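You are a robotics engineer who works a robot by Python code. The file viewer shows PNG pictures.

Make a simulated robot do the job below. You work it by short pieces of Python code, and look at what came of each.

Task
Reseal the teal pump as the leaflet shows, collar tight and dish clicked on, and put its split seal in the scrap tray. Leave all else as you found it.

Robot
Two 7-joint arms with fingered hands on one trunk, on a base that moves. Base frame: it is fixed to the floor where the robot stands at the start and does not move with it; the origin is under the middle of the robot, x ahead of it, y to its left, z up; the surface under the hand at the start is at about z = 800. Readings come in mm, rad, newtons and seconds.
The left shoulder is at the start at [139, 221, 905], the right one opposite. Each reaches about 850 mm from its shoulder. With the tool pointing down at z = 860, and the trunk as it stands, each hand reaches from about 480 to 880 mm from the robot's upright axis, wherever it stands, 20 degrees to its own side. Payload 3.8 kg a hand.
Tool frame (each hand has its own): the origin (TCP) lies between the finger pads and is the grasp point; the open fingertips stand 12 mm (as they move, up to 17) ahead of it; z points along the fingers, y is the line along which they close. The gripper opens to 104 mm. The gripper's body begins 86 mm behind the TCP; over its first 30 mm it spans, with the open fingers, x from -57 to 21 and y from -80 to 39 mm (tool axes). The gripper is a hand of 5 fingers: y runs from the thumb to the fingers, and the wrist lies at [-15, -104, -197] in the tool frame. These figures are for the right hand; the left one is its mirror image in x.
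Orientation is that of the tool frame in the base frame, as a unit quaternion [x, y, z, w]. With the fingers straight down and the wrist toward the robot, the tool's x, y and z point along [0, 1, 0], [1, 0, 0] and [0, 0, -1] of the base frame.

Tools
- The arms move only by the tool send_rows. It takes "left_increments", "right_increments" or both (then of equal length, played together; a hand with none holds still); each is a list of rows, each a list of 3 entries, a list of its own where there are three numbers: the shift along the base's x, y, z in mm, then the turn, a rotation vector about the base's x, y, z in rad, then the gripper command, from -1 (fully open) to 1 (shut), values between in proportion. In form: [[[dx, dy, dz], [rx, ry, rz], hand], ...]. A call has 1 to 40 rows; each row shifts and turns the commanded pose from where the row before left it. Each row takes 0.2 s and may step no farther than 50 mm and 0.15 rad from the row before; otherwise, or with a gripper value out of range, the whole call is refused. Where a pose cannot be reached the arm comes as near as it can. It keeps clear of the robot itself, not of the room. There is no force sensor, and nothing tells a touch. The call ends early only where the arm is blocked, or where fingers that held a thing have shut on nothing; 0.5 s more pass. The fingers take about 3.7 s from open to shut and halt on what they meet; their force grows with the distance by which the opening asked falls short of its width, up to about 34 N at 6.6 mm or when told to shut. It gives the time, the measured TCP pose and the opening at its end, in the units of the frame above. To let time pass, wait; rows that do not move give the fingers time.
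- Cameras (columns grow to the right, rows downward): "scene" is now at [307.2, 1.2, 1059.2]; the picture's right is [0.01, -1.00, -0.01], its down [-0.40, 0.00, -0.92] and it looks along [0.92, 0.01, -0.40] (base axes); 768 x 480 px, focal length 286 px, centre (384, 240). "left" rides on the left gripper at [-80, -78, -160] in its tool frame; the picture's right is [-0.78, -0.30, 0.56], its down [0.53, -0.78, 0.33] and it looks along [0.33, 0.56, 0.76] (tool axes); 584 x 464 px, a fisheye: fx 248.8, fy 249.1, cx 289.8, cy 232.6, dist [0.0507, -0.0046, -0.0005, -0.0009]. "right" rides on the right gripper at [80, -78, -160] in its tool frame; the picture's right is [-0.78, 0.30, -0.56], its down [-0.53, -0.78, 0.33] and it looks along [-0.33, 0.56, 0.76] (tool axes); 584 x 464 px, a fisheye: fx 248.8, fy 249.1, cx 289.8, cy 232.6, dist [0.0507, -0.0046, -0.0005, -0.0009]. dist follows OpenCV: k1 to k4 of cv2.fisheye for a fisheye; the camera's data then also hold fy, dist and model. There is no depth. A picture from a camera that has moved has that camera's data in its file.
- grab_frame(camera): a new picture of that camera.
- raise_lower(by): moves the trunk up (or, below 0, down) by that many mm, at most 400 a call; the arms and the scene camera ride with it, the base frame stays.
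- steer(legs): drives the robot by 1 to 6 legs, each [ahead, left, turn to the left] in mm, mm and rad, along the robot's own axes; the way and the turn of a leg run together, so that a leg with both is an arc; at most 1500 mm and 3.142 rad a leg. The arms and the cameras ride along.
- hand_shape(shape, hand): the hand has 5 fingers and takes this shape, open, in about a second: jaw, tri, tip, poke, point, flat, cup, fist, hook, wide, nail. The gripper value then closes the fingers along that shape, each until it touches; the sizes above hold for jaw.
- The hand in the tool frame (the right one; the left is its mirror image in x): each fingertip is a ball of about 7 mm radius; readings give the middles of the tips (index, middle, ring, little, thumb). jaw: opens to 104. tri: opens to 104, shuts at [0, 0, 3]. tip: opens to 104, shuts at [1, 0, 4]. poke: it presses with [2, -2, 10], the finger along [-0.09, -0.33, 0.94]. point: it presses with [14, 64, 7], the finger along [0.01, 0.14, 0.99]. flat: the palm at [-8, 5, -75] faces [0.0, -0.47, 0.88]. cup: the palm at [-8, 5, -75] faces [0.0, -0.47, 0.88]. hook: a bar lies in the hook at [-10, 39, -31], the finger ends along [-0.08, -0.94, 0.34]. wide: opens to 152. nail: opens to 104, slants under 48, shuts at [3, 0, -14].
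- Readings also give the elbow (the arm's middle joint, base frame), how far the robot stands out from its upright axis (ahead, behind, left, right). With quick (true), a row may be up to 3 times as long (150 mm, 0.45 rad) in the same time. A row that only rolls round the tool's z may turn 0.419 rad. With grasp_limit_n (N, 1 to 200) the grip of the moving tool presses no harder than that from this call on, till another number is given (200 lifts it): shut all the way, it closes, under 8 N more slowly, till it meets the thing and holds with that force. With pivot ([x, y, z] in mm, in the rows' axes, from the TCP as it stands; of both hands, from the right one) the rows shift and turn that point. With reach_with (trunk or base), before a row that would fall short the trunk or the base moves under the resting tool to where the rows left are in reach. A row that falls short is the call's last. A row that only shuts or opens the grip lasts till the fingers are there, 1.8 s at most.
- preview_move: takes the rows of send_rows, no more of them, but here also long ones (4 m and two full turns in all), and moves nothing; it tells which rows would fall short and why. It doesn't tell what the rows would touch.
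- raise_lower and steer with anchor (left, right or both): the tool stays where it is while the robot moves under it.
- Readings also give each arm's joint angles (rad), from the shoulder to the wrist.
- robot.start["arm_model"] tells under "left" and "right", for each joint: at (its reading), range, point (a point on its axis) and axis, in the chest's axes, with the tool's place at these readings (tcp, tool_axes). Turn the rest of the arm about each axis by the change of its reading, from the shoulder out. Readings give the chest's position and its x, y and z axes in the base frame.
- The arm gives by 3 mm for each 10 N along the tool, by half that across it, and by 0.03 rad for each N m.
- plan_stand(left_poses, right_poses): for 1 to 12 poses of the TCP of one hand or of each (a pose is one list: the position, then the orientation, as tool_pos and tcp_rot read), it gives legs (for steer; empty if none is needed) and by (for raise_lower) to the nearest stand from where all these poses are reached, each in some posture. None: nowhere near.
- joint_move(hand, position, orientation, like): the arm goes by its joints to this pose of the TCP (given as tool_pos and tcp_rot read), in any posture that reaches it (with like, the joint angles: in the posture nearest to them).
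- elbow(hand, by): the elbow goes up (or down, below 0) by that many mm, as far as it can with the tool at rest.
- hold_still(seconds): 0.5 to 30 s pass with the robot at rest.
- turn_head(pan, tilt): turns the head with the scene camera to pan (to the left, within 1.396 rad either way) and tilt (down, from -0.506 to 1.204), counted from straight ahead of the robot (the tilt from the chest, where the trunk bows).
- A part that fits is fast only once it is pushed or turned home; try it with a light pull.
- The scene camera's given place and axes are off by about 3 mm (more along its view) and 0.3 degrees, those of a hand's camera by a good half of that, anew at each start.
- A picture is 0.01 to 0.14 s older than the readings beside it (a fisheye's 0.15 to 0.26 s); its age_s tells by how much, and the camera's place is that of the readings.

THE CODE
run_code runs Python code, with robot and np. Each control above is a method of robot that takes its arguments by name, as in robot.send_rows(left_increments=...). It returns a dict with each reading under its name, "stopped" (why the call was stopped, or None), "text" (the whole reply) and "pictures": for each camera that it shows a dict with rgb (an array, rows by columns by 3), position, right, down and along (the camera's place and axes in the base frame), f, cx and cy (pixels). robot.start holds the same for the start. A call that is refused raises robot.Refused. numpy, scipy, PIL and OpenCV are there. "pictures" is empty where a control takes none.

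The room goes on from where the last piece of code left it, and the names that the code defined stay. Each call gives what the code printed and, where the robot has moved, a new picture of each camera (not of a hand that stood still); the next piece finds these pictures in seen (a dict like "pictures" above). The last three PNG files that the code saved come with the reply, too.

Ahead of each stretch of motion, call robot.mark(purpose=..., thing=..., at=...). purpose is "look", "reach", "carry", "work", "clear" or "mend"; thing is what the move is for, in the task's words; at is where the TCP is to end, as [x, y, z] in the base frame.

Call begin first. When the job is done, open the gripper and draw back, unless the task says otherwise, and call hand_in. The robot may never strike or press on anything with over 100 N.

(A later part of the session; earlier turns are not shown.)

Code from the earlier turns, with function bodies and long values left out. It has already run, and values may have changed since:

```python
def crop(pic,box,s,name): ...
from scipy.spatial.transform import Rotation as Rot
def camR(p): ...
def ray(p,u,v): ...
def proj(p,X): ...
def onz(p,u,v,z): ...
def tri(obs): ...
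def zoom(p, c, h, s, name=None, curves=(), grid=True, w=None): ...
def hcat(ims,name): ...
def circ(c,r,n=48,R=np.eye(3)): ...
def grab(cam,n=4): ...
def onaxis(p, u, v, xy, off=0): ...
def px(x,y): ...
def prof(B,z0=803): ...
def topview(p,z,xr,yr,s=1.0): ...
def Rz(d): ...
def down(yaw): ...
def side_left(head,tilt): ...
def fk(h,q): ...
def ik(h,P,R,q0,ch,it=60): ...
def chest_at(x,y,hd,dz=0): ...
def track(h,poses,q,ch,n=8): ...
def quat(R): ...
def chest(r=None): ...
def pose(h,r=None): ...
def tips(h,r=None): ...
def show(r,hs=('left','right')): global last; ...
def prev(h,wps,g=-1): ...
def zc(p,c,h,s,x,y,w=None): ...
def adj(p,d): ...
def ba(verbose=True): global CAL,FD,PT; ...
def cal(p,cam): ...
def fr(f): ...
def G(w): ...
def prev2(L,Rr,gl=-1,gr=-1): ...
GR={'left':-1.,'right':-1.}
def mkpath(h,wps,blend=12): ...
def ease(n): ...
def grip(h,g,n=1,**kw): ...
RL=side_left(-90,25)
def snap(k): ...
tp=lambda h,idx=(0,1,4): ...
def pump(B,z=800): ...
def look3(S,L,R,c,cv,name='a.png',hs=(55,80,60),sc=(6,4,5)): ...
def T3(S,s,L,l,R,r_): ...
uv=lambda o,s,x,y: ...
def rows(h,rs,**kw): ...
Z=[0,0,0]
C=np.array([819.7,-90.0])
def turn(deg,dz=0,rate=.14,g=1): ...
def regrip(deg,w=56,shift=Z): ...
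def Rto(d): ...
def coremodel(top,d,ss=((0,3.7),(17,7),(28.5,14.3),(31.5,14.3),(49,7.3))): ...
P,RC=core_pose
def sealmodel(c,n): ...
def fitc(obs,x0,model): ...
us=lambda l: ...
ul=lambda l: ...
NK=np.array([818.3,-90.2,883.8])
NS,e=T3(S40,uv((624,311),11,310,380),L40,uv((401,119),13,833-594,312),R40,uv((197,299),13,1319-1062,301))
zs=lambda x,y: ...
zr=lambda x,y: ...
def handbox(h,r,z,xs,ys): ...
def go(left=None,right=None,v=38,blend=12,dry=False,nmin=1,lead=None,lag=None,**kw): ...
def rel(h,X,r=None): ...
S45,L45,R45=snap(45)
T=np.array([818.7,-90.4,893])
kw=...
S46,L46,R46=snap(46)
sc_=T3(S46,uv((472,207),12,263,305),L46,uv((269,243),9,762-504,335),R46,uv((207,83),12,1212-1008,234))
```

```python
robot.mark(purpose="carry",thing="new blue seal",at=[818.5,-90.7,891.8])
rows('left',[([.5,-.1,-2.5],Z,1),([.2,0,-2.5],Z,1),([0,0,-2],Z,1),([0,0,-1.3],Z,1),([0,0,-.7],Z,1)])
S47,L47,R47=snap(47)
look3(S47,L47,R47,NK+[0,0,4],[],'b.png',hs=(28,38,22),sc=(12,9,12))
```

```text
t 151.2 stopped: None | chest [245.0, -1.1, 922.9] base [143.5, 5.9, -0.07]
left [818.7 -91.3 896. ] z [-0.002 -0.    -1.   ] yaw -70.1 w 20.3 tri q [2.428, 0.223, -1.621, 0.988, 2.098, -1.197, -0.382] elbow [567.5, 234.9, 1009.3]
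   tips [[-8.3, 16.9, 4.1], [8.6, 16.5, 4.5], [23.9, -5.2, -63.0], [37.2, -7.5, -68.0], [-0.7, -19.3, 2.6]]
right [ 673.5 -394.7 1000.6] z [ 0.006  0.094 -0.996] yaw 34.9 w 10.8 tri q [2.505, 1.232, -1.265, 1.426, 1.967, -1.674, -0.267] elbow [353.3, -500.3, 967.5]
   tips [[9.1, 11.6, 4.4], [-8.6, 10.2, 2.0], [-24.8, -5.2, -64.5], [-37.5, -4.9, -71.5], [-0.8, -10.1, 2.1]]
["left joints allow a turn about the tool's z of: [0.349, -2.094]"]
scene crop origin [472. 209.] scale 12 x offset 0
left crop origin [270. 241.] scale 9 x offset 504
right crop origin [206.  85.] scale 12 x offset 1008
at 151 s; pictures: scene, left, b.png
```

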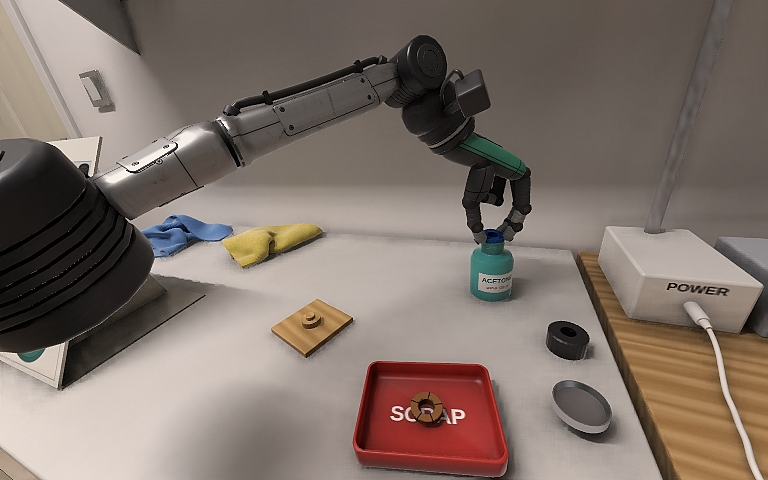

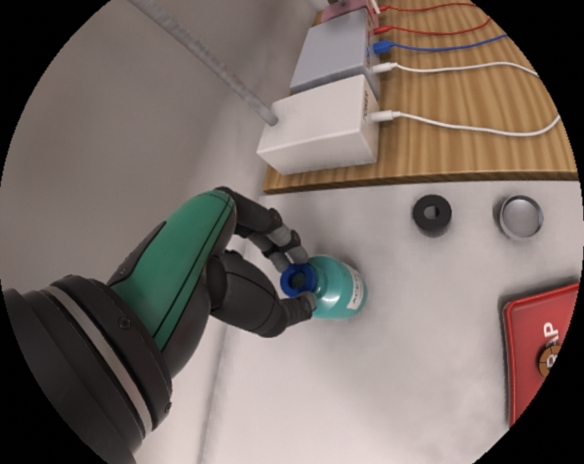

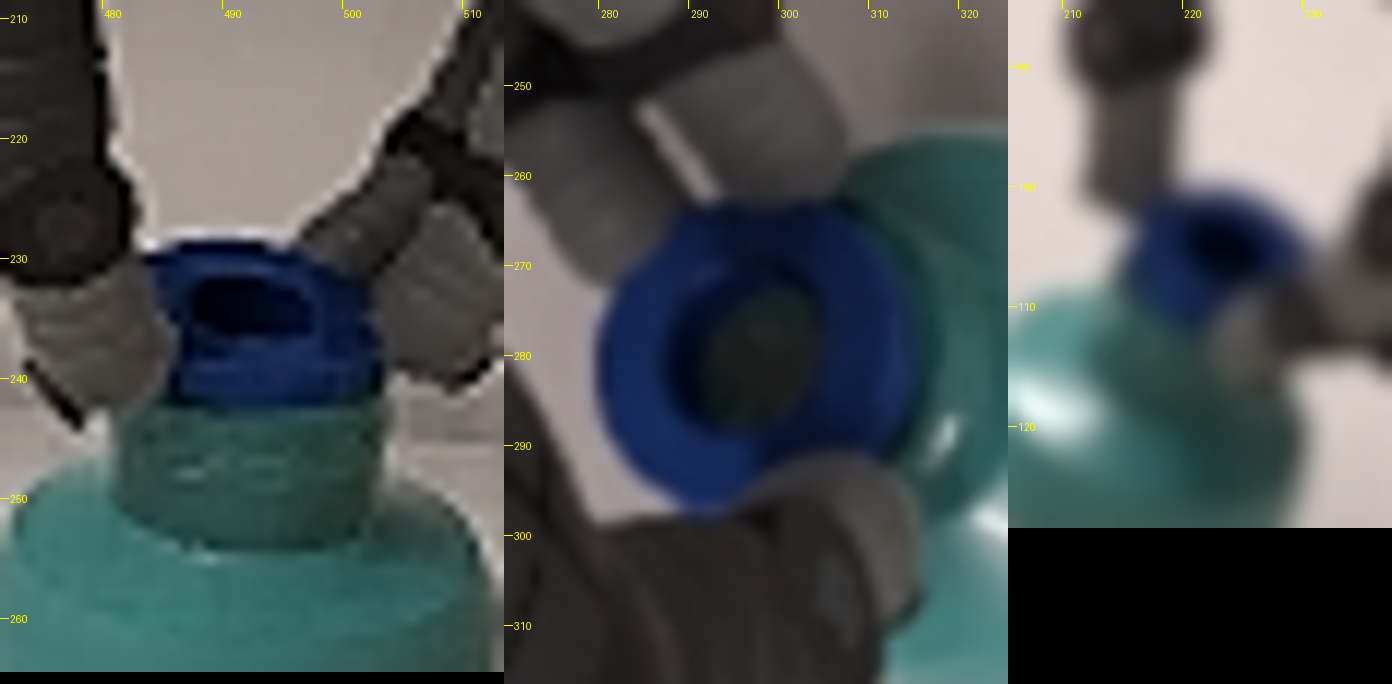

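```python
ps,pL=cal(S47,'scene'),cal(L47,'left')
us=lambda l:np.array([uv((472,209),12,*a) for a in l]);ul=lambda l:np.array([uv((270,241),9,a[0]-504,a[1]) for a in l])
obs=[(ps,0,us([(145,256),(190,242),(240,240),(295,249),(365,287)])),(ps,1,us([(188,300),(240,277),(315,315),(260,336)])),
(pL,0,ul([(595,365),(612,290),(620,450),(670,503),(710,515),(700,207),(872,290),(880,350)])),(pL,1,ul([(665,360),(757,262),(822,335),(730,433)]))]
P,R=pose('left');x,e=fitc(obs,[*P,0.01,.01],sealmodel);n=np.array([x[3],x[4],1]);n/=np.linalg.norm(n);print(x,e,np.degrees(np.arccos(n[2])))
c=np.array([816.3,-90.0,884.5])
look3(S47,L47,R47,NK+[0,0,-10],sealmodel(x[:3],n)[:2]+[circ(c-[0,0,18],14.3),circ([c[0],c[1],801],27.5),circ([c[0],c[1],854],28.7)],'b.png',hs=(58,48,34),sc=(7,8,11))
```

```text
[818.0033644  -88.80316639 893.10670175  -0.02771241  -0.06842711] 0.5214320175327009 4.2222461808251275
scene crop origin [449. 188.] scale 7 x offset 0
left crop origin [271. 234.] scale 8 x offset 602
right crop origin [195.  78.] scale 11 x offset 1178
at 151 s; pictures: b.png
```

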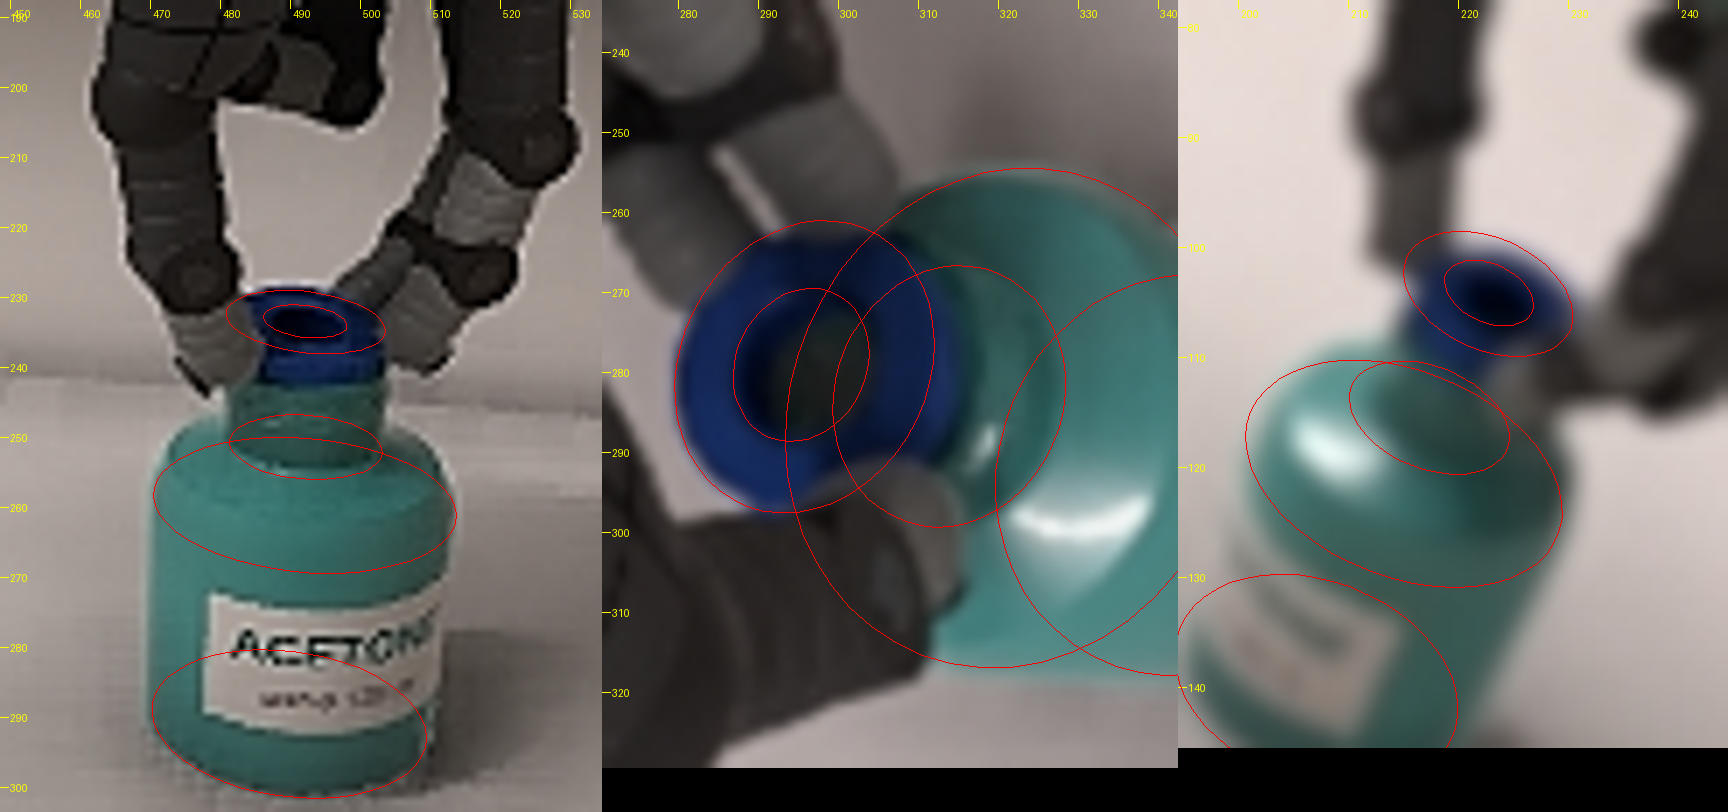

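```python
rows('left',[([0,0,2],Z,1),([-.3,0,1.7],Z,1),([-.7,-.1,0],Z,1),([-.7,-.1,0],Z,1),([0,0,-1],Z,1),([0,0,-1],Z,1)])
S48,L48,R48=snap(48)
look3(S48,L48,R48,NK+[0,0,4],[],'b.png',hs=(28,38,22),sc=(12,9,12))
```

```text
t 152.8 stopped: None | chest [244.7, -0.6, 922.6] base [143.5, 5.9, -0.07]
left [816.8 -91.5 894.4] z [-0.004  0.001 -1.   ] yaw -70.0 w 21.2 tri q [2.428, 0.225, -1.618, 0.995, 2.094, -1.199, -0.375] elbow [567.4, 235.3, 1010.3]
   tips [[-9.1, 15.4, 4.5], [8.6, 16.5, 4.5], [25.1, -5.5, -61.9], [35.7, -7.1, -67.3], [-0.4, -20.6, 3.1]]
right [ 673.9 -394.6 1000.5] z [ 0.006  0.094 -0.996] yaw 34.9 w 10.8 tri q [2.506, 1.232, -1.265, 1.426, 1.967, -1.674, -0.265] elbow [353.3, -500.3, 967.5]
   tips [[9.1, 11.6, 4.4], [-8.6, 10.2, 2.0], [-24.8, -5.2, -64.5], [-37.5, -4.9, -71.5], [-0.8, -10.1, 2.1]]
["left joints allow a turn about the tool's z of: [0.524, -2.094]"]
scene crop origin [472. 209.] scale 12 x offset 0
left crop origin [271. 244.] scale 9 x offset 504
right crop origin [206.  85.] scale 12 x offset 1008
at 153 s; pictures: scene, b.png
```

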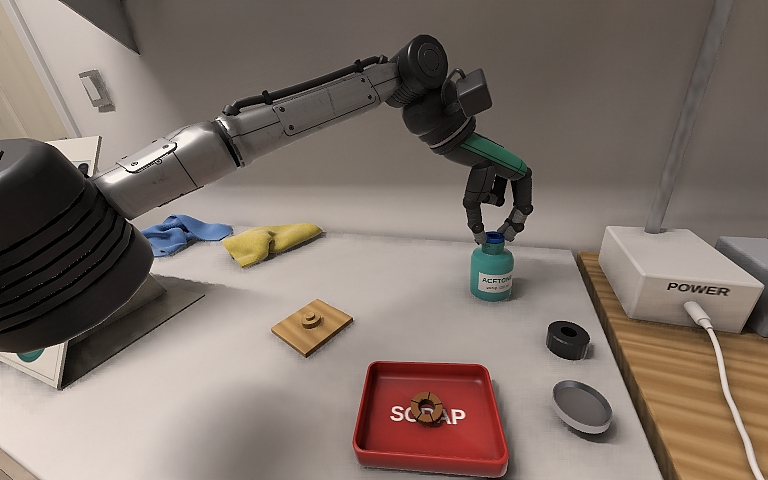

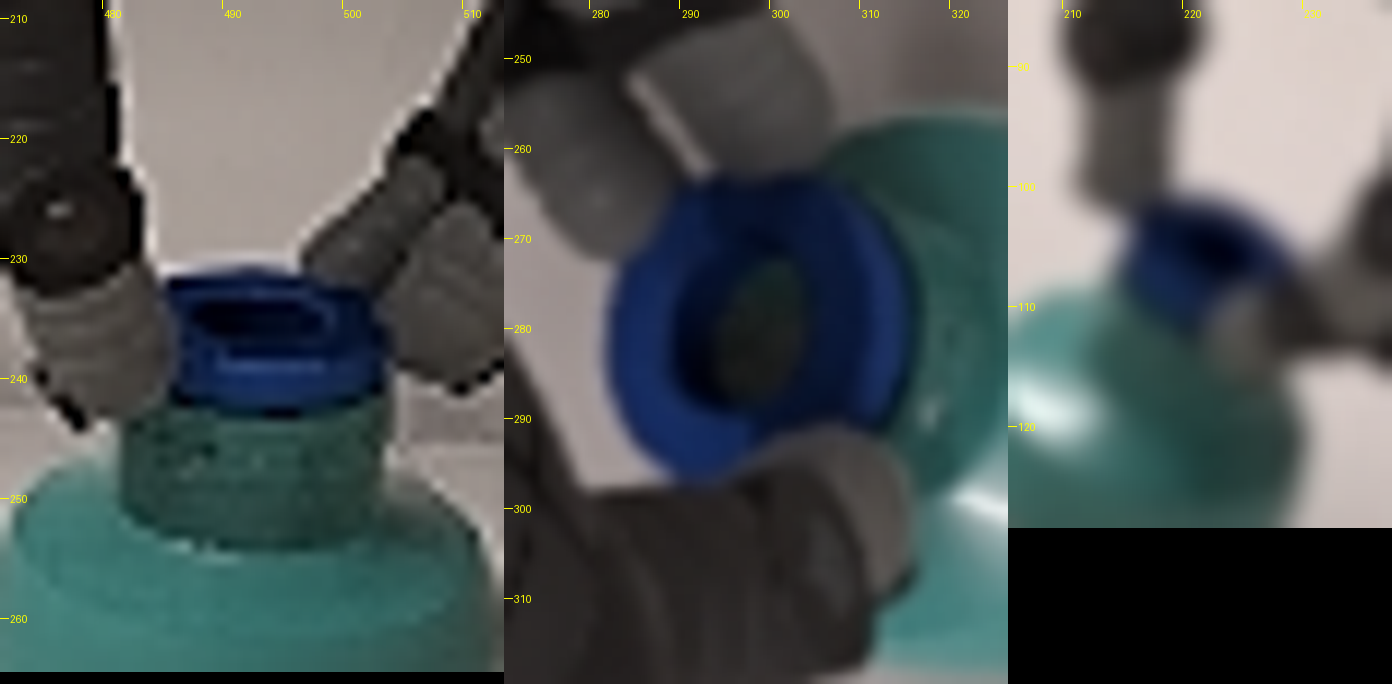

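```python
rows('left',[([.4,0,-.8],Z,1),([.2,0,-.7],Z,1)])
robot.mark(purpose="clear",thing="new blue seal",at=[817.4,-91.4,892])
grip('left',G(46))
S49,L49,R49=snap(49)
look3(S49,L49,R49,NK+[0,0,4],[],'b.png',hs=(28,38,22),sc=(12,9,12))
```

```text
t 153.3 stopped: None | chest [244.6, -0.6, 922.6] base [143.5, 5.9, -0.07]
left [817.3 -90.4 894.3] z [-0.004 -0.001 -1.   ] yaw -70.0 w 21.2 tri q [2.426, 0.23, -1.618, 1.002, 2.093, -1.196, -0.374] elbow [568.6, 235.4, 1012.3]
   tips [[-8.8, 17.1, 3.6], [8.6, 16.5, 4.5], [25.1, -5.5, -61.9], [35.7, -7.1, -67.3], [-0.4, -20.6, 3.1]]
right [ 673.8 -394.7 1000.5] z [ 0.006  0.094 -0.996] yaw 34.9 w 10.8 tri q [2.505, 1.232, -1.265, 1.426, 1.967, -1.674, -0.265] elbow [353.3, -500.3, 967.5]
   tips [[9.1, 11.6, 4.4], [-8.6, 10.2, 2.0], [-24.8, -5.2, -64.5], [-37.5, -4.9, -71.5], [-0.8, -10.1, 2.1]]
["left joints allow a turn about the tool's z of: [0.524, -2.094]"]
t 155.0 stopped: None | chest [244.7, -0.6, 922.6] base [143.5, 5.9, -0.07]
left [817.5 -90.1 893.9] z [-0.004 -0.001 -1.   ] yaw -70.0 w 45.4 tri q [2.426, 0.23, -1.618, 1.002, 2.093, -1.196, -0.374] elbow [568.6, 235.4, 1012.3]
   tips [[-9.5, 29.8, 3.9], [8.0, 30.0, 3.8], [24.3, -7.4, -55.4], [36.6, -8.0, -61.5], [-0.4, -31.5, 3.5]]
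["left joints allow a turn about the tool's z of: [0.524, -2.094]"]
scene crop origin [472. 209.] scale 12 x offset 0
left crop origin [269. 241.] scale 9 x offset 504
right crop origin [206.  85.] scale 12 x offset 1008
at 155 s; pictures: scene, left, b.png
```

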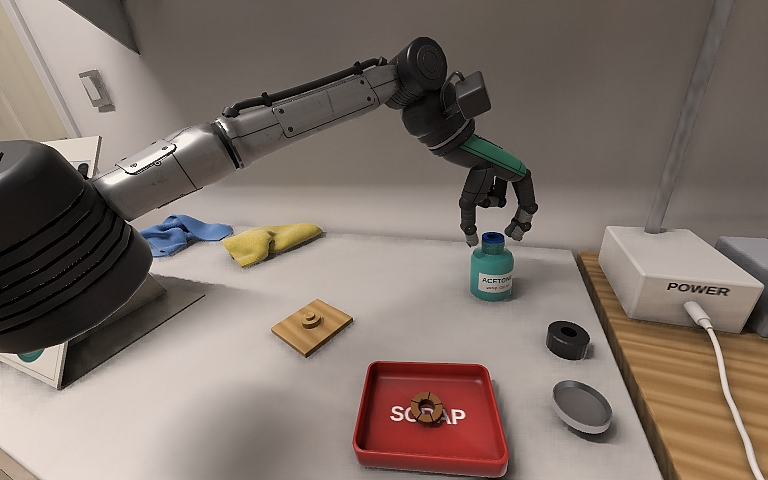

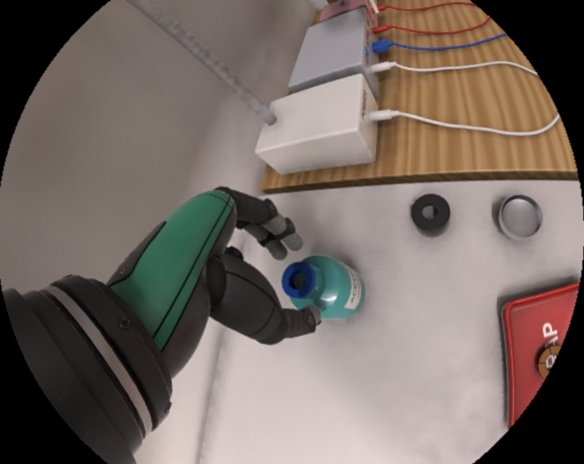

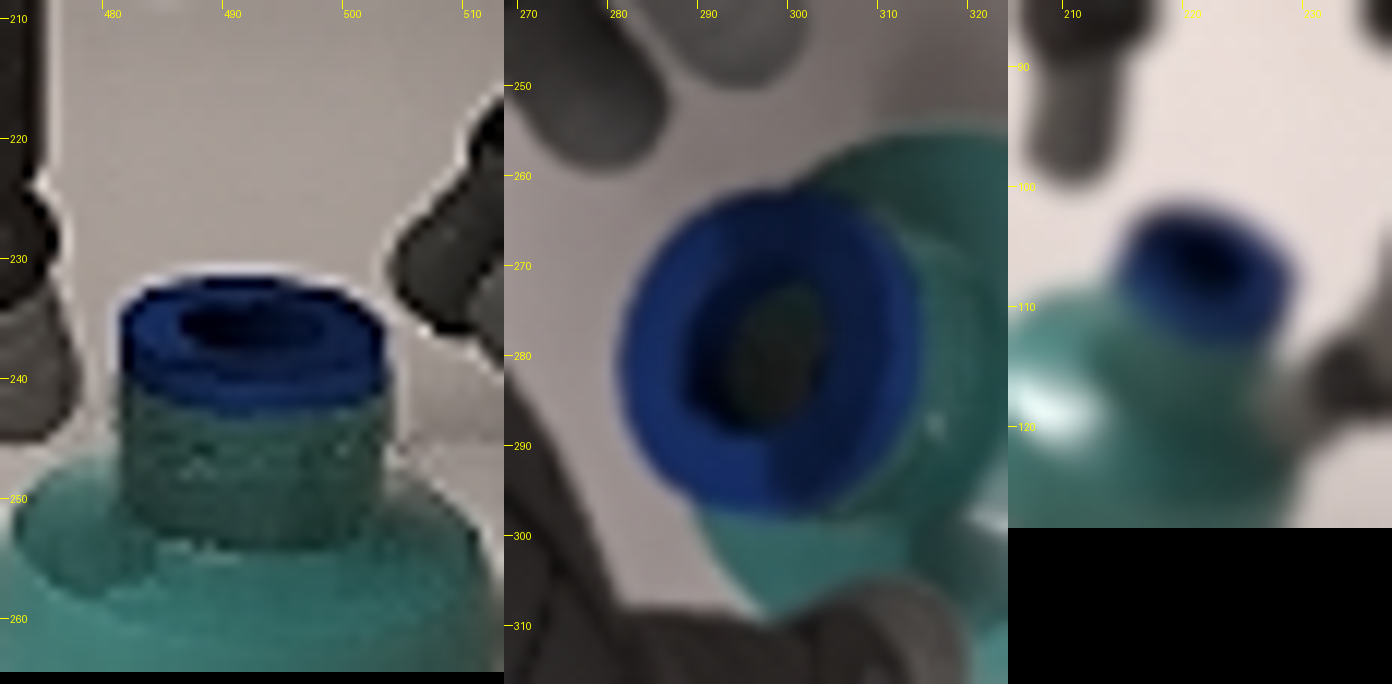

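```python
print('seal seated',T3(S49,uv((472,209),12,252,325),L49,uv((269,241),9,756-504,351),R49,uv((206,85),12,1211-1008,261)))
robot.mark(purpose="reach",thing="teal pump's bottle",at=[818.5,-88,846])
Rm=Rot.from_matrix([RL,down(-70)]).mean(weights=[.35,.65]).as_matrix()
kw=dict(left=[((817.5,-89,925),down(-70),G(55)),((814,-35,945),Rm,G(80)),((818.5,-18,880),RL,-1)],right=[((780,-150,1006),RC),((820.5,-91.5,1006),RC)])
if go(**kw,dry=True,blend=6,lag='right'): go(**kw,blend=6,lag='right')
show(robot.hand_shape(shape='jaw',hand='left'),['left']);GR['left']=-1
S50,L50,R50=snap(50)
look3(S50,L50,R50,NK+[0,0,4],[],'b.png',hs=(28,38,28),sc=(12,9,11))
```

```text
seal seated (array([818.5, -89.6, 888.8]), [0.5, 0.6, 0.4])
16 rows ['every row is in reach']
t 158.8 stopped: None | chest [244.8, -1.2, 922.1] base [143.5, 5.9, -0.07]
left [819.5 -15.7 881.1] z [-0.006 -0.906 -0.423] yaw -0.4 w 103.0 tri q [2.63, 0.85, -2.142, 1.831, 1.74, -0.148, 1.464] elbow [494.4, 407.3, 1007.3]
   tips [[-8.9, 57.9, 3.3], [9.2, 59.6, 3.6], [24.3, -7.4, -55.4], [36.6, -8.0, -61.5], [-0.1, -58.7, 2.7]]
right [ 821.1  -92.3 1004.6] z [ 0.004  0.099 -0.995] yaw 35.0 w 9.8 tri q [2.503, 0.443, -1.388, 1.096, 1.808, -1.372, 0.098] elbow [502.8, -340.1, 1028.8]
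   tips [[9.9, 13.1, 6.0], [-10.0, 9.1, 1.1], [-25.9, -3.8, -64.5], [-37.5, -4.9, -71.5], [1.1, -10.4, 2.2]]
["left joints allow a turn about the tool's z of: [0.175, -2.443]", "right joints allow a turn about the tool's z of: [1.745, -0.698]"]
t 159.7 stopped: None | chest [244.8, -1.2, 922.1] base [143.5, 5.9, -0.07]
left [819.7 -16.7 879.8] z [-0.004 -0.906 -0.423] yaw -0.3 w 103.2 jaw q [2.632, 0.848, -2.145, 1.833, 1.737, -0.145, 1.47] elbow [494.4, 407.3, 1007.3]
   tips [[-5.7, 58.5, 2.7], [10.7, 59.4, 3.1], [28.3, 49.3, 1.5], [44.3, 45.9, -13.3], [-0.1, -58.7, 2.7]]
scene crop origin [472. 208.] scale 12 x offset 0
left crop origin [334. 231.] scale 9 x offset 504
right crop origin [209. 275.] scale 11 x offset 1008
at 160 s; pictures: scene, right, left, b.png
```

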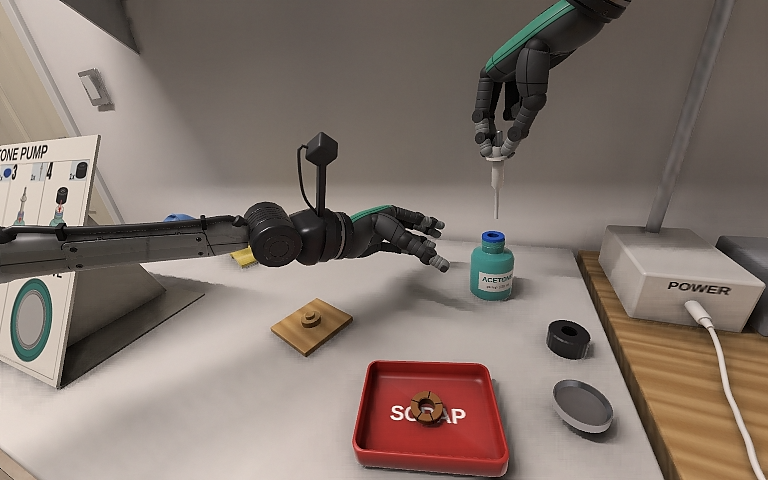

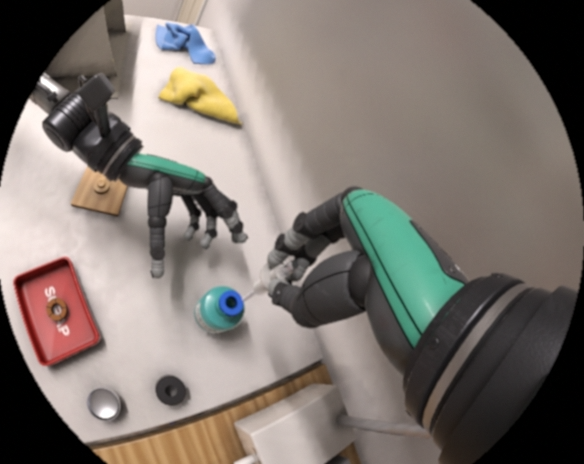

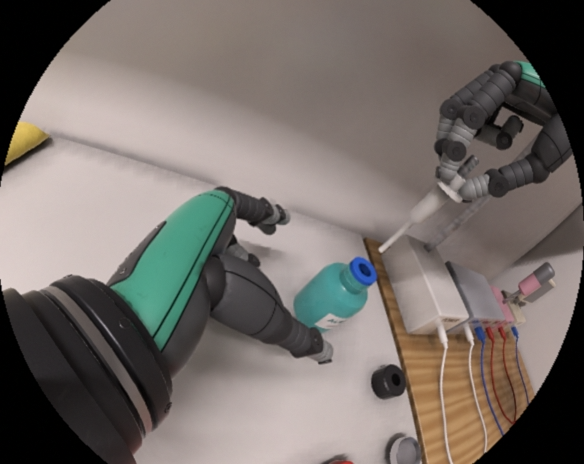

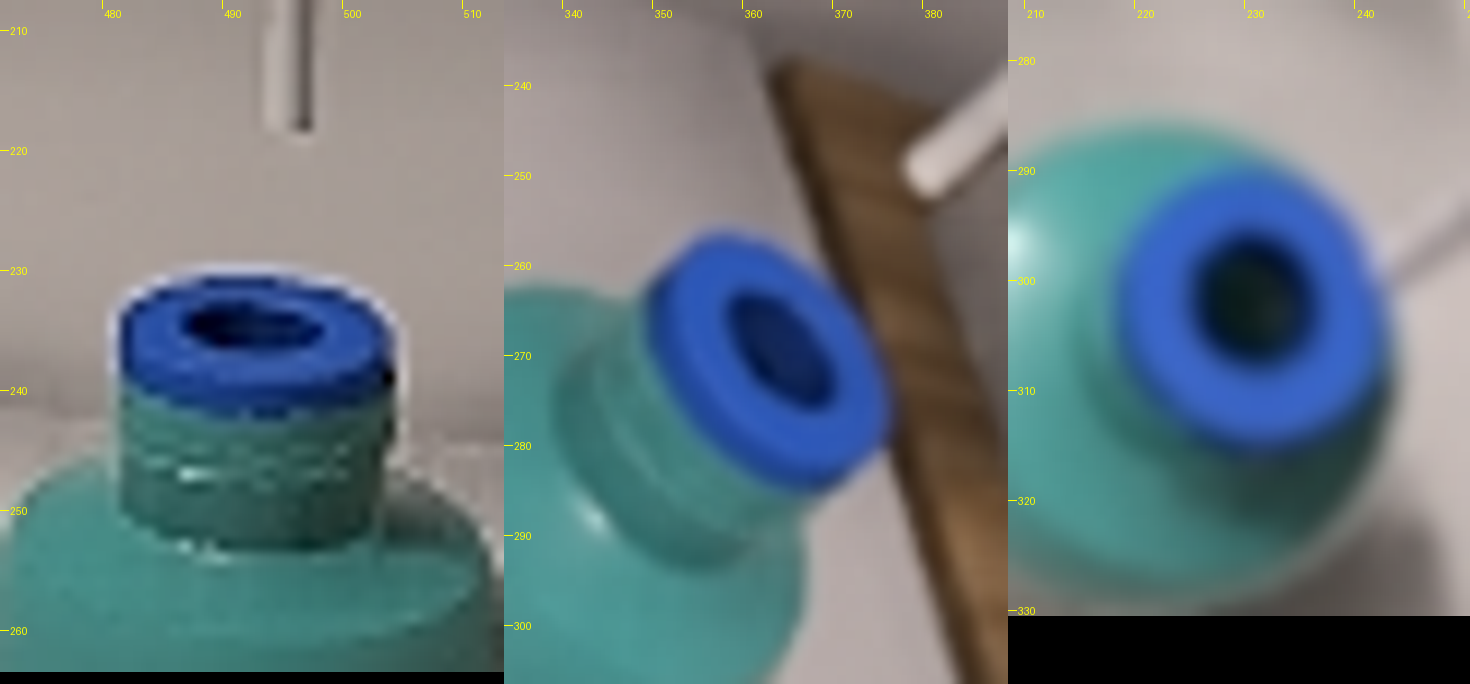

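```python
look3(S50,L50,R50,[*C,960],[np.array([[818.5,-89.6,z] for z in np.linspace(889,1030,9)])],'b.png',hs=(65,85,45),sc=(7,5,7))
```

```text
scene crop origin [448. 118.] scale 7 x offset 0
left crop origin [355. 132.] scale 5 x offset 672
right crop origin [223. 243.] scale 7 x offset 1302
at 160 s; pictures: b.png
```

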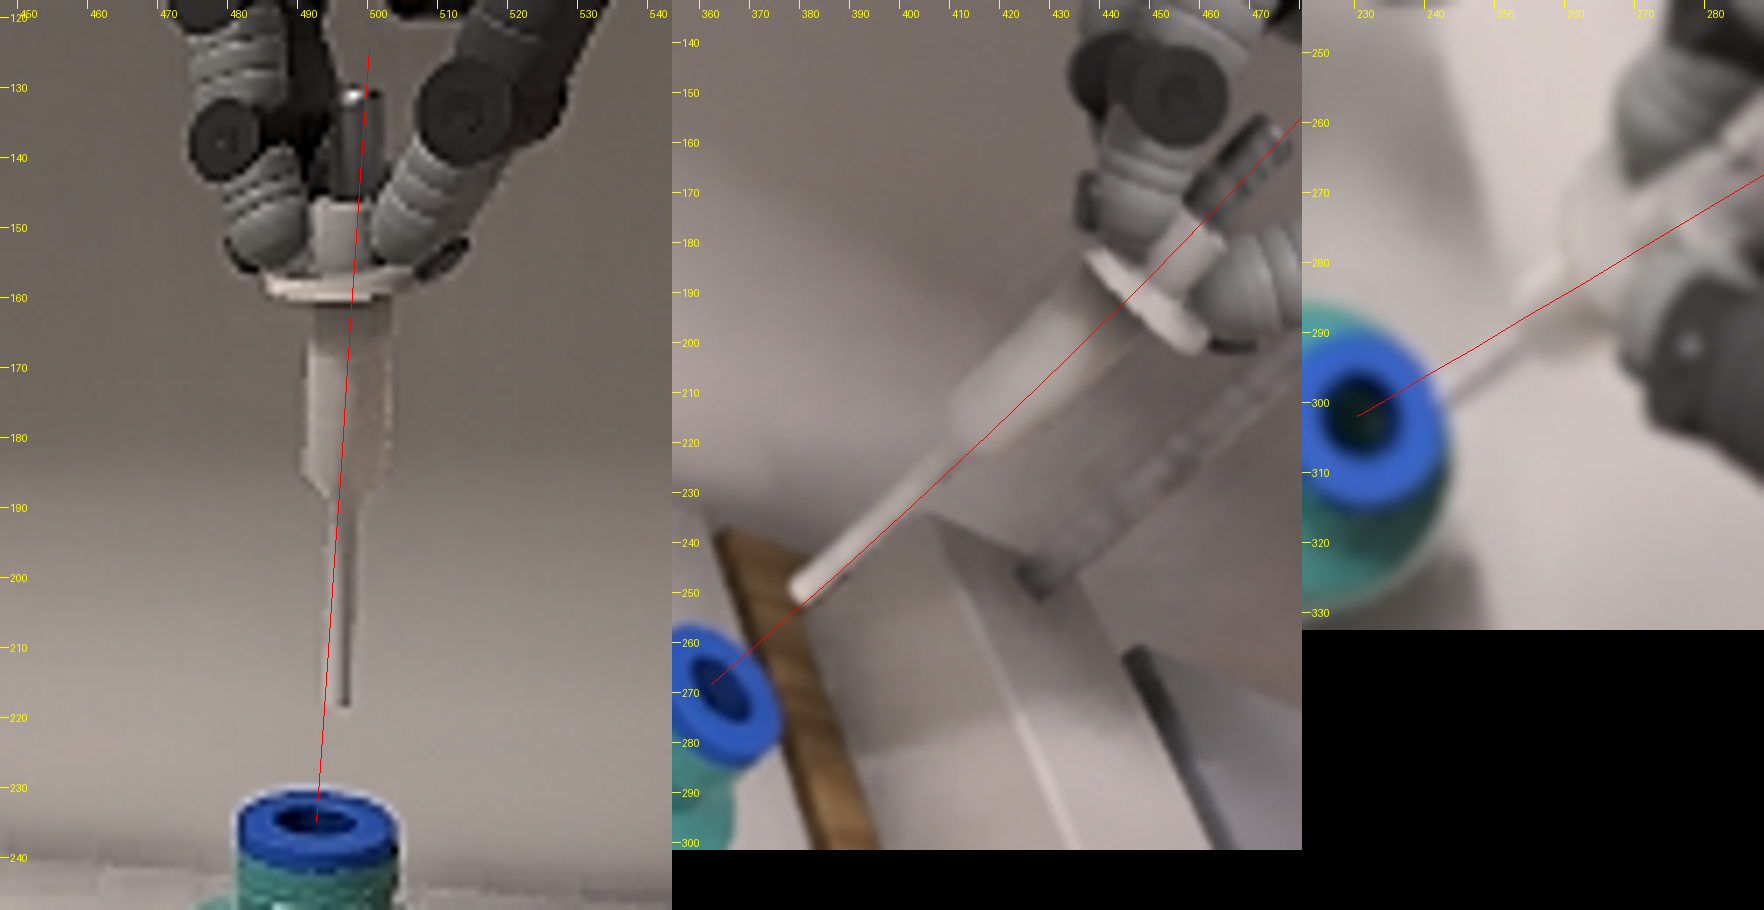

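```python
o1,o2=(448,118),(355,132)
tip=T3(S50,uv(o1,7,337,706),L50,uv(o2,5,800-672,592),None,None);top=T3(S50,uv(o1,7,362,93),L50,uv(o2,5,1277-672,131),None,None);cone=T3(S50,uv(o1,7,346,470),L50,uv(o2,5,976-672,425),None,None)
HL=T3(S50,uv((472,208),12,253,326),L50,uv((334,231),9,781-504,352),R50,uv((209,275),11,1254-1008,300))
print(tip,cone,top,HL)
d=top[0]-tip[0];d/=np.linalg.norm(d);rv=np.cross(d,[0,0,1]);print(d,rv)
P,R=pose('right');Q=Rot.from_rotvec(rv).as_matrix()
Pn=np.array([HL[0][0],HL[0][1],902])+Q@(P-tip[0]);print(Pn)
T=np.array([HL[0][0]-.3,HL[0][1]+2,846.5])
robot.mark(purpose="reach",thing="teal pump's bottle",at=T.tolist())
go(left=[((T[0],T[1]+25,850),RL,G(84)),(T,RL,G(70))],right=[(Pn,Q@R)],v=25);
```

```text
(array([822.1, -93. , 912.3]), [0.7, 0.7]) (array([822. , -91.4, 957.9]), [0.1, 0.1]) (array([ 819.8,  -89.2, 1023.1]), [0.1, 0.1]) (array([817.4, -89.5, 890.1]), [0.6, 1.1, 1.2])
[-0.02074146  0.0342685   0.99919741] [ 0.0342685   0.02074146 -0.        ]
[818.11854354 -92.06976759 994.47123872]
t 161.2 stopped: None | chest [244.7, -1.2, 922.2] base [143.5, 6.0, -0.07]
left [815.8 -89.1 848.8] z [-0.004 -0.904 -0.427] yaw -0.1 w 72.9 jaw q [2.332, 0.723, -1.861, 1.796, 0.974, -0.295, 2.131] elbow [535.0, 372.6, 959.4]
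   tips [[-6.5, 43.1, 4.1], [11.2, 43.0, 4.2], [27.0, 42.8, 0.5], [42.7, 44.0, -12.7], [0.1, -43.9, 3.6]]
right [818.3 -91.6 996.6] z [-0.018  0.126 -0.992] yaw 34.9 w 9.9 tri q [2.477, 0.464, -1.381, 1.124, 1.82, -1.36, 0.115] elbow [506.4, -345.9, 1021.9]
   tips [[9.9, 13.1, 6.0], [-10.0, 9.1, 1.1], [-25.9, -3.8, -64.5], [-37.5, -4.9, -71.5], [1.1, -10.4, 2.2]]
["left joints allow a turn about the tool's z of: [2.443, -2.443]", "right joints allow a turn about the tool's z of: [1.745, -0.698]"]
at 161 s; pictures: scene, right, left
```

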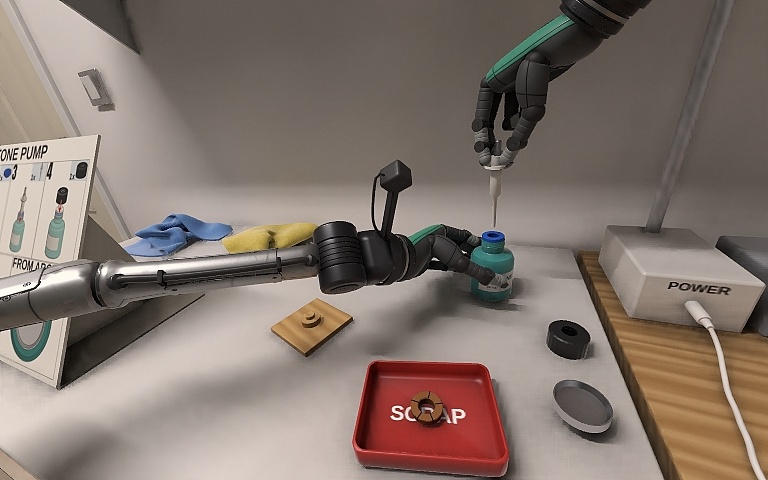

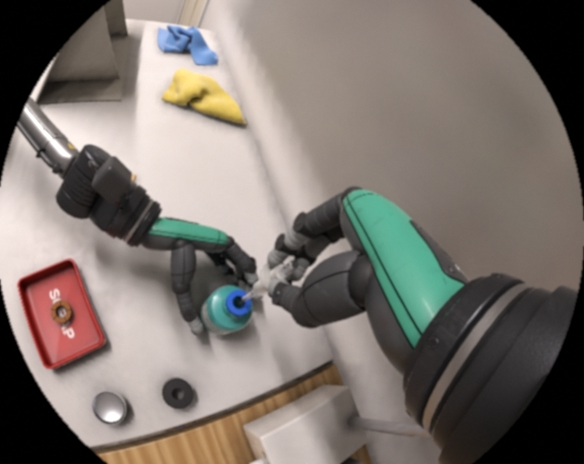

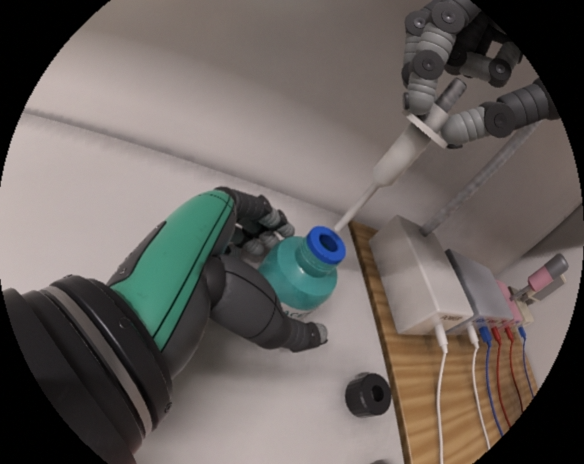

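```python
rows('left',[([1.3,.8,-2],Z,G(65)),(Z,Z,1)],grasp_limit_n=200)
S51,L51,R51=snap(51)
look3(S51,L51,None,[*C,935],[np.array([[818.5,-89.6,z] for z in np.linspace(889,1030,9)])],'b.png',hs=(60,100,45),sc=(8,5,7))
```

```text
t 162.9 stopped: None | chest [244.8, -1.2, 922.2] base [143.5, 5.9, -0.07]
left [817.6 -86.3 845.5] z [-0.005 -0.905 -0.425] yaw -0.2 w 44.0 jaw q [2.328, 0.724, -1.864, 1.792, 0.976, -0.29, 2.126] elbow [537.3, 375.0, 959.5]
   tips [[-5.9, 33.0, 4.2], [10.6, 33.4, 4.0], [28.4, 30.8, -0.2], [42.9, 29.2, -12.1], [-1.4, -31.9, 3.0]]
right [818.8 -91.7 996.1] z [-0.018  0.126 -0.992] yaw 34.9 w 9.9 tri q [2.477, 0.464, -1.381, 1.124, 1.82, -1.358, 0.115] elbow [506.4, -345.9, 1021.9]
   tips [[9.9, 13.1, 6.0], [-10.0, 9.1, 1.1], [-25.9, -3.8, -64.5], [-37.5, -4.9, -71.5], [1.1, -10.4, 2.2]]
["left joints allow a turn about the tool's z of: [2.443, -2.443]"]
scene crop origin [450. 142.] scale 8 x offset 0
left crop origin [295.  93.] scale 5 x offset 720
at 163 s; pictures: scene, left, b.png
```

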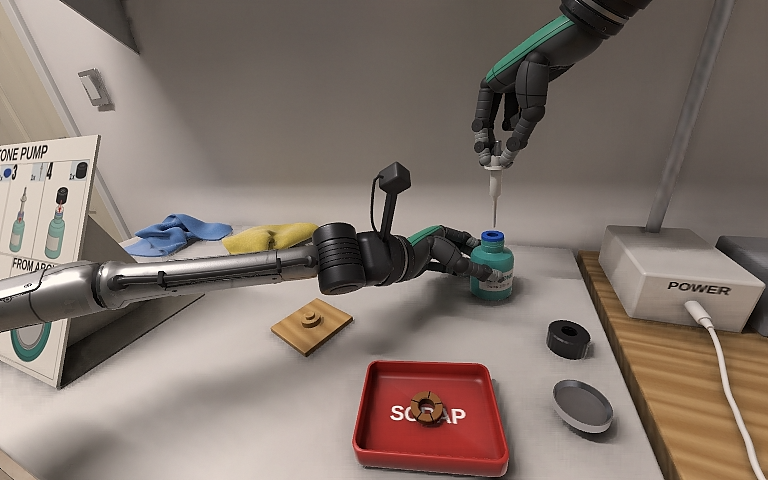

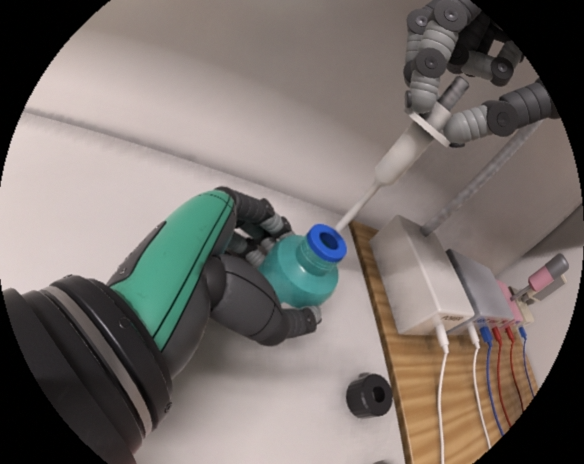

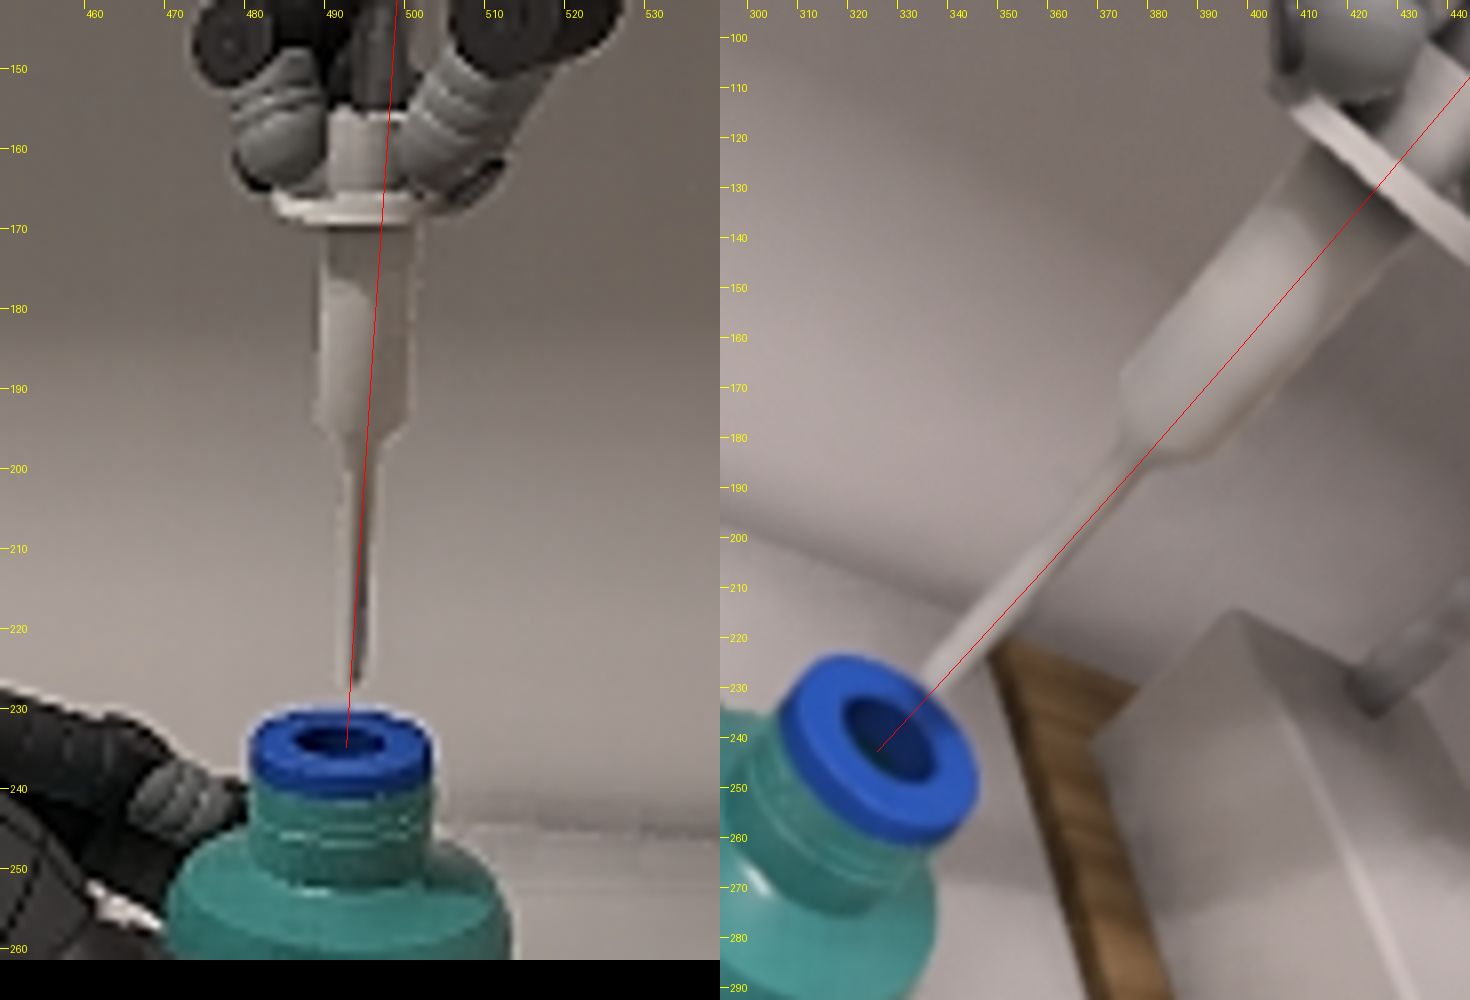

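```python
o1,o2=(450,142),(295,93)
for n,a,b in [('tip',(351,684),(937,680)),('cone',(361,425),(1166,415)),('flange',(374,212),(1389,183)),('hole',(341,742),(890,739))]:print(n,T3(S51,uv(o1,8,*a),L51,uv(o2,5,b[0]-720,b[1]),None,None))
robot.mark(purpose="carry",thing="pump core",at=[818,-92,906])
rows('right',[([0,0,-d],Z,1) for d in (5,9,12,12,8,3)])
S52,L52,R52=snap(52)
look3(S52,L52,None,[*C,910],[],'b.png',hs=(40,60,45),sc=(11,7,7))
```

```text
tip (array([820. , -90.5, 901.1]), [1.1, 1.1])
cone (array([819.3, -88.8, 947. ]), [1.3, 1.3])
flange (array([816. , -87.5, 981.5]), [1.1, 1.1])
hole (array([818.2, -89.1, 891.1]), [1.0, 1.0])
t 164.5 stopped: None | chest [245.2, -1.7, 921.5] base [143.5, 5.9, -0.07]
left [817.5 -86.3 845.5] z [-0.005 -0.905 -0.425] yaw -0.2 w 42.8 jaw q [2.323, 0.724, -1.864, 1.791, 0.97, -0.288, 2.128] elbow [536.1, 370.3, 961.8]
   tips [[-4.8, 32.7, 3.4], [10.6, 33.4, 4.0], [28.0, 30.0, 0.7], [43.0, 27.5, -12.5], [-1.4, -31.9, 3.0]]
right [818.7 -90.3 945. ] z [-0.018  0.126 -0.992] yaw 34.9 w 9.9 tri q [2.396, 0.543, -1.412, 1.285, 1.784, -1.26, 0.166] elbow [506.0, -368.9, 998.4]
   tips [[9.9, 13.1, 6.0], [-10.0, 9.1, 1.1], [-25.9, -3.8, -64.5], [-37.5, -4.9, -71.5], [1.1, -10.4, 2.2]]
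["right joints allow a turn about the tool's z of: [1.92, -1.047]"]
scene crop origin [464. 182.] scale 11 x offset 0
left crop origin [299. 161.] scale 7 x offset 660
at 165 s; pictures: scene, right, b.png
```

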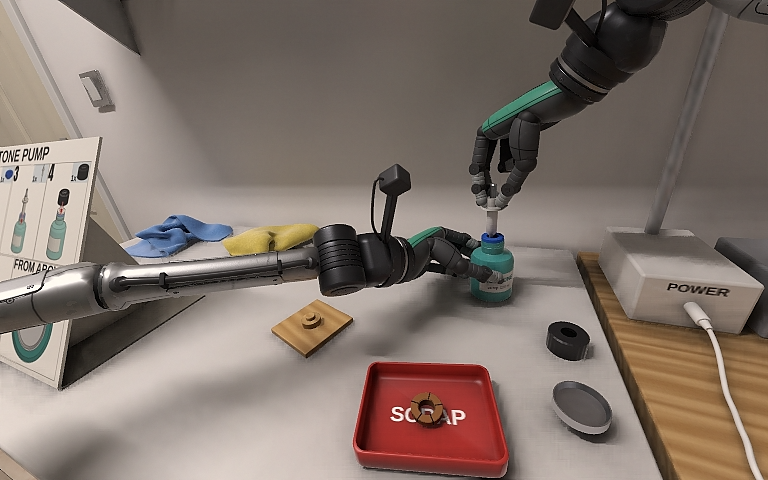

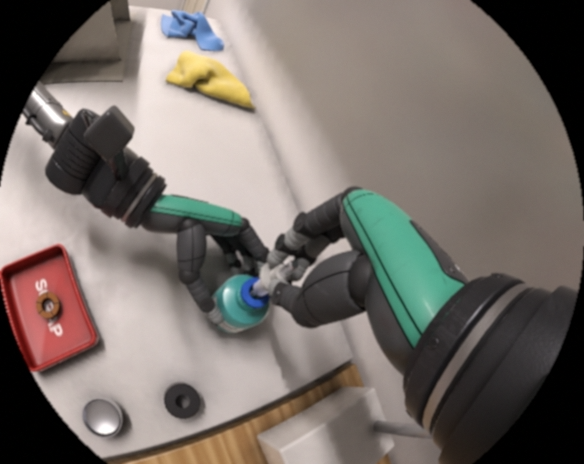

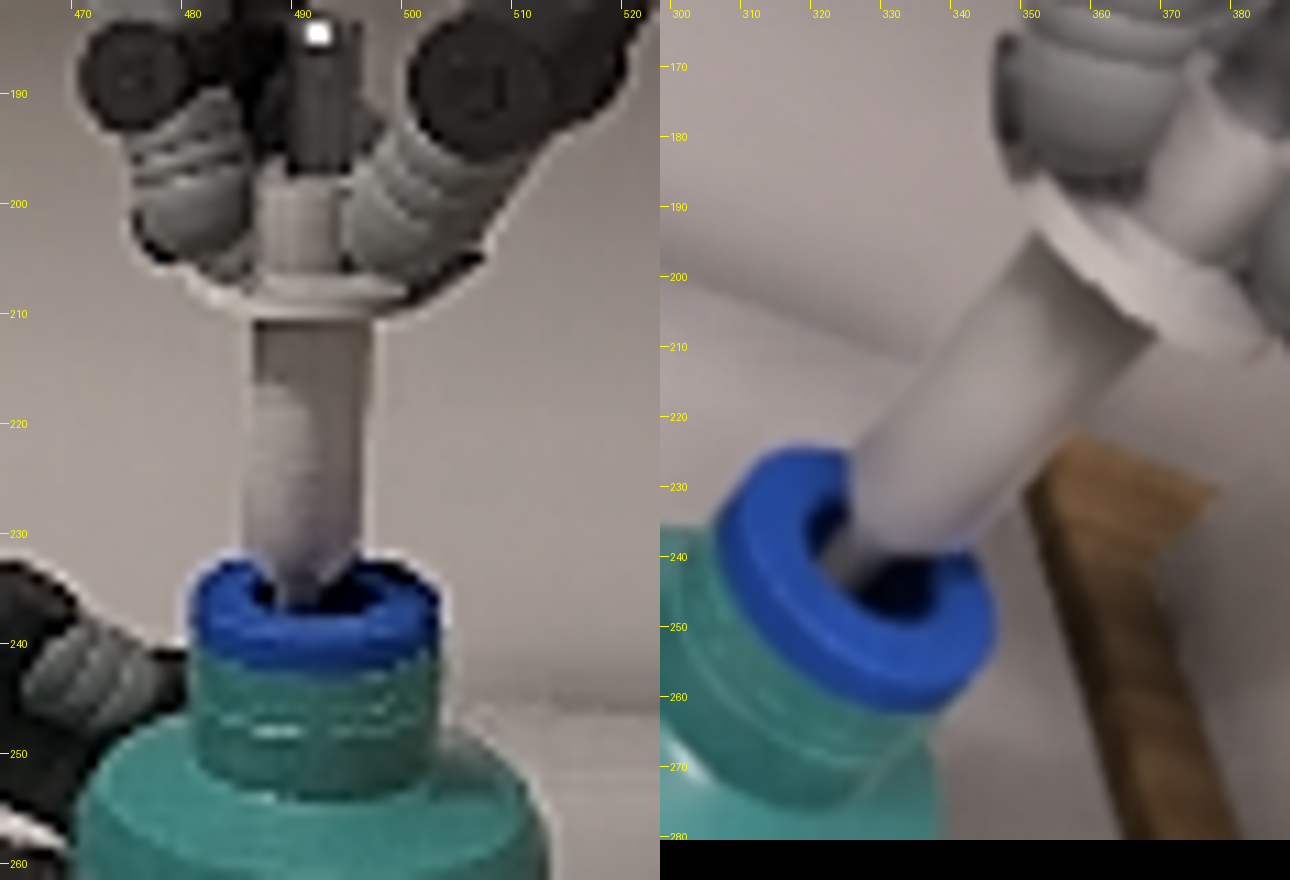

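```python
o1,o2=(464,182),(299,161)
M={}
for n,a,b in [('cone',(302,548),(914,500)),('flange',(314,296),(1138,262)),('hole',(315,595),(873,563))]:M[n]=T3(S52,uv(o1,11,*a),L52,uv(o2,7,b[0]-660,b[1]),None,None);print(n,M[n])
# axis as the cut of two planes through the image centre lines
def plane(p,a,b):
    o,d1=ray(p,*a);_,d2=ray(p,*b);n=np.cross(d1,d2);n/=np.linalg.norm(n);return n,n@o
def axis_at(pl1,pl2,z): return np.linalg.solve(np.array([pl1[0],pl2[0],[0,0,1]]),[pl1[1],pl2[1],z]).round(1)
A=plane(cal(S52,'scene'),uv(o1,11,312.5,330),uv(o1,11,302.5,535));Bp=plane(cal(L52,'left'),uv(o2,7,1093-660,289),uv(o2,7,920-660,491))
print(axis_at(A,Bp,890.5),axis_at(A,Bp,928))
```

```text
cone (array([817.9, -87.7, 898.7]), [2.0, 2.0])
flange (array([815.9, -86.2, 931.8]), [1.5, 1.5])
hole (array([817.4, -89. , 891.4]), [0.9, 0.9])
[816.7 -86.6 890.5] [817.6 -86.3 928. ]
at 165 s; pictures: none, as the robot has not moved
```

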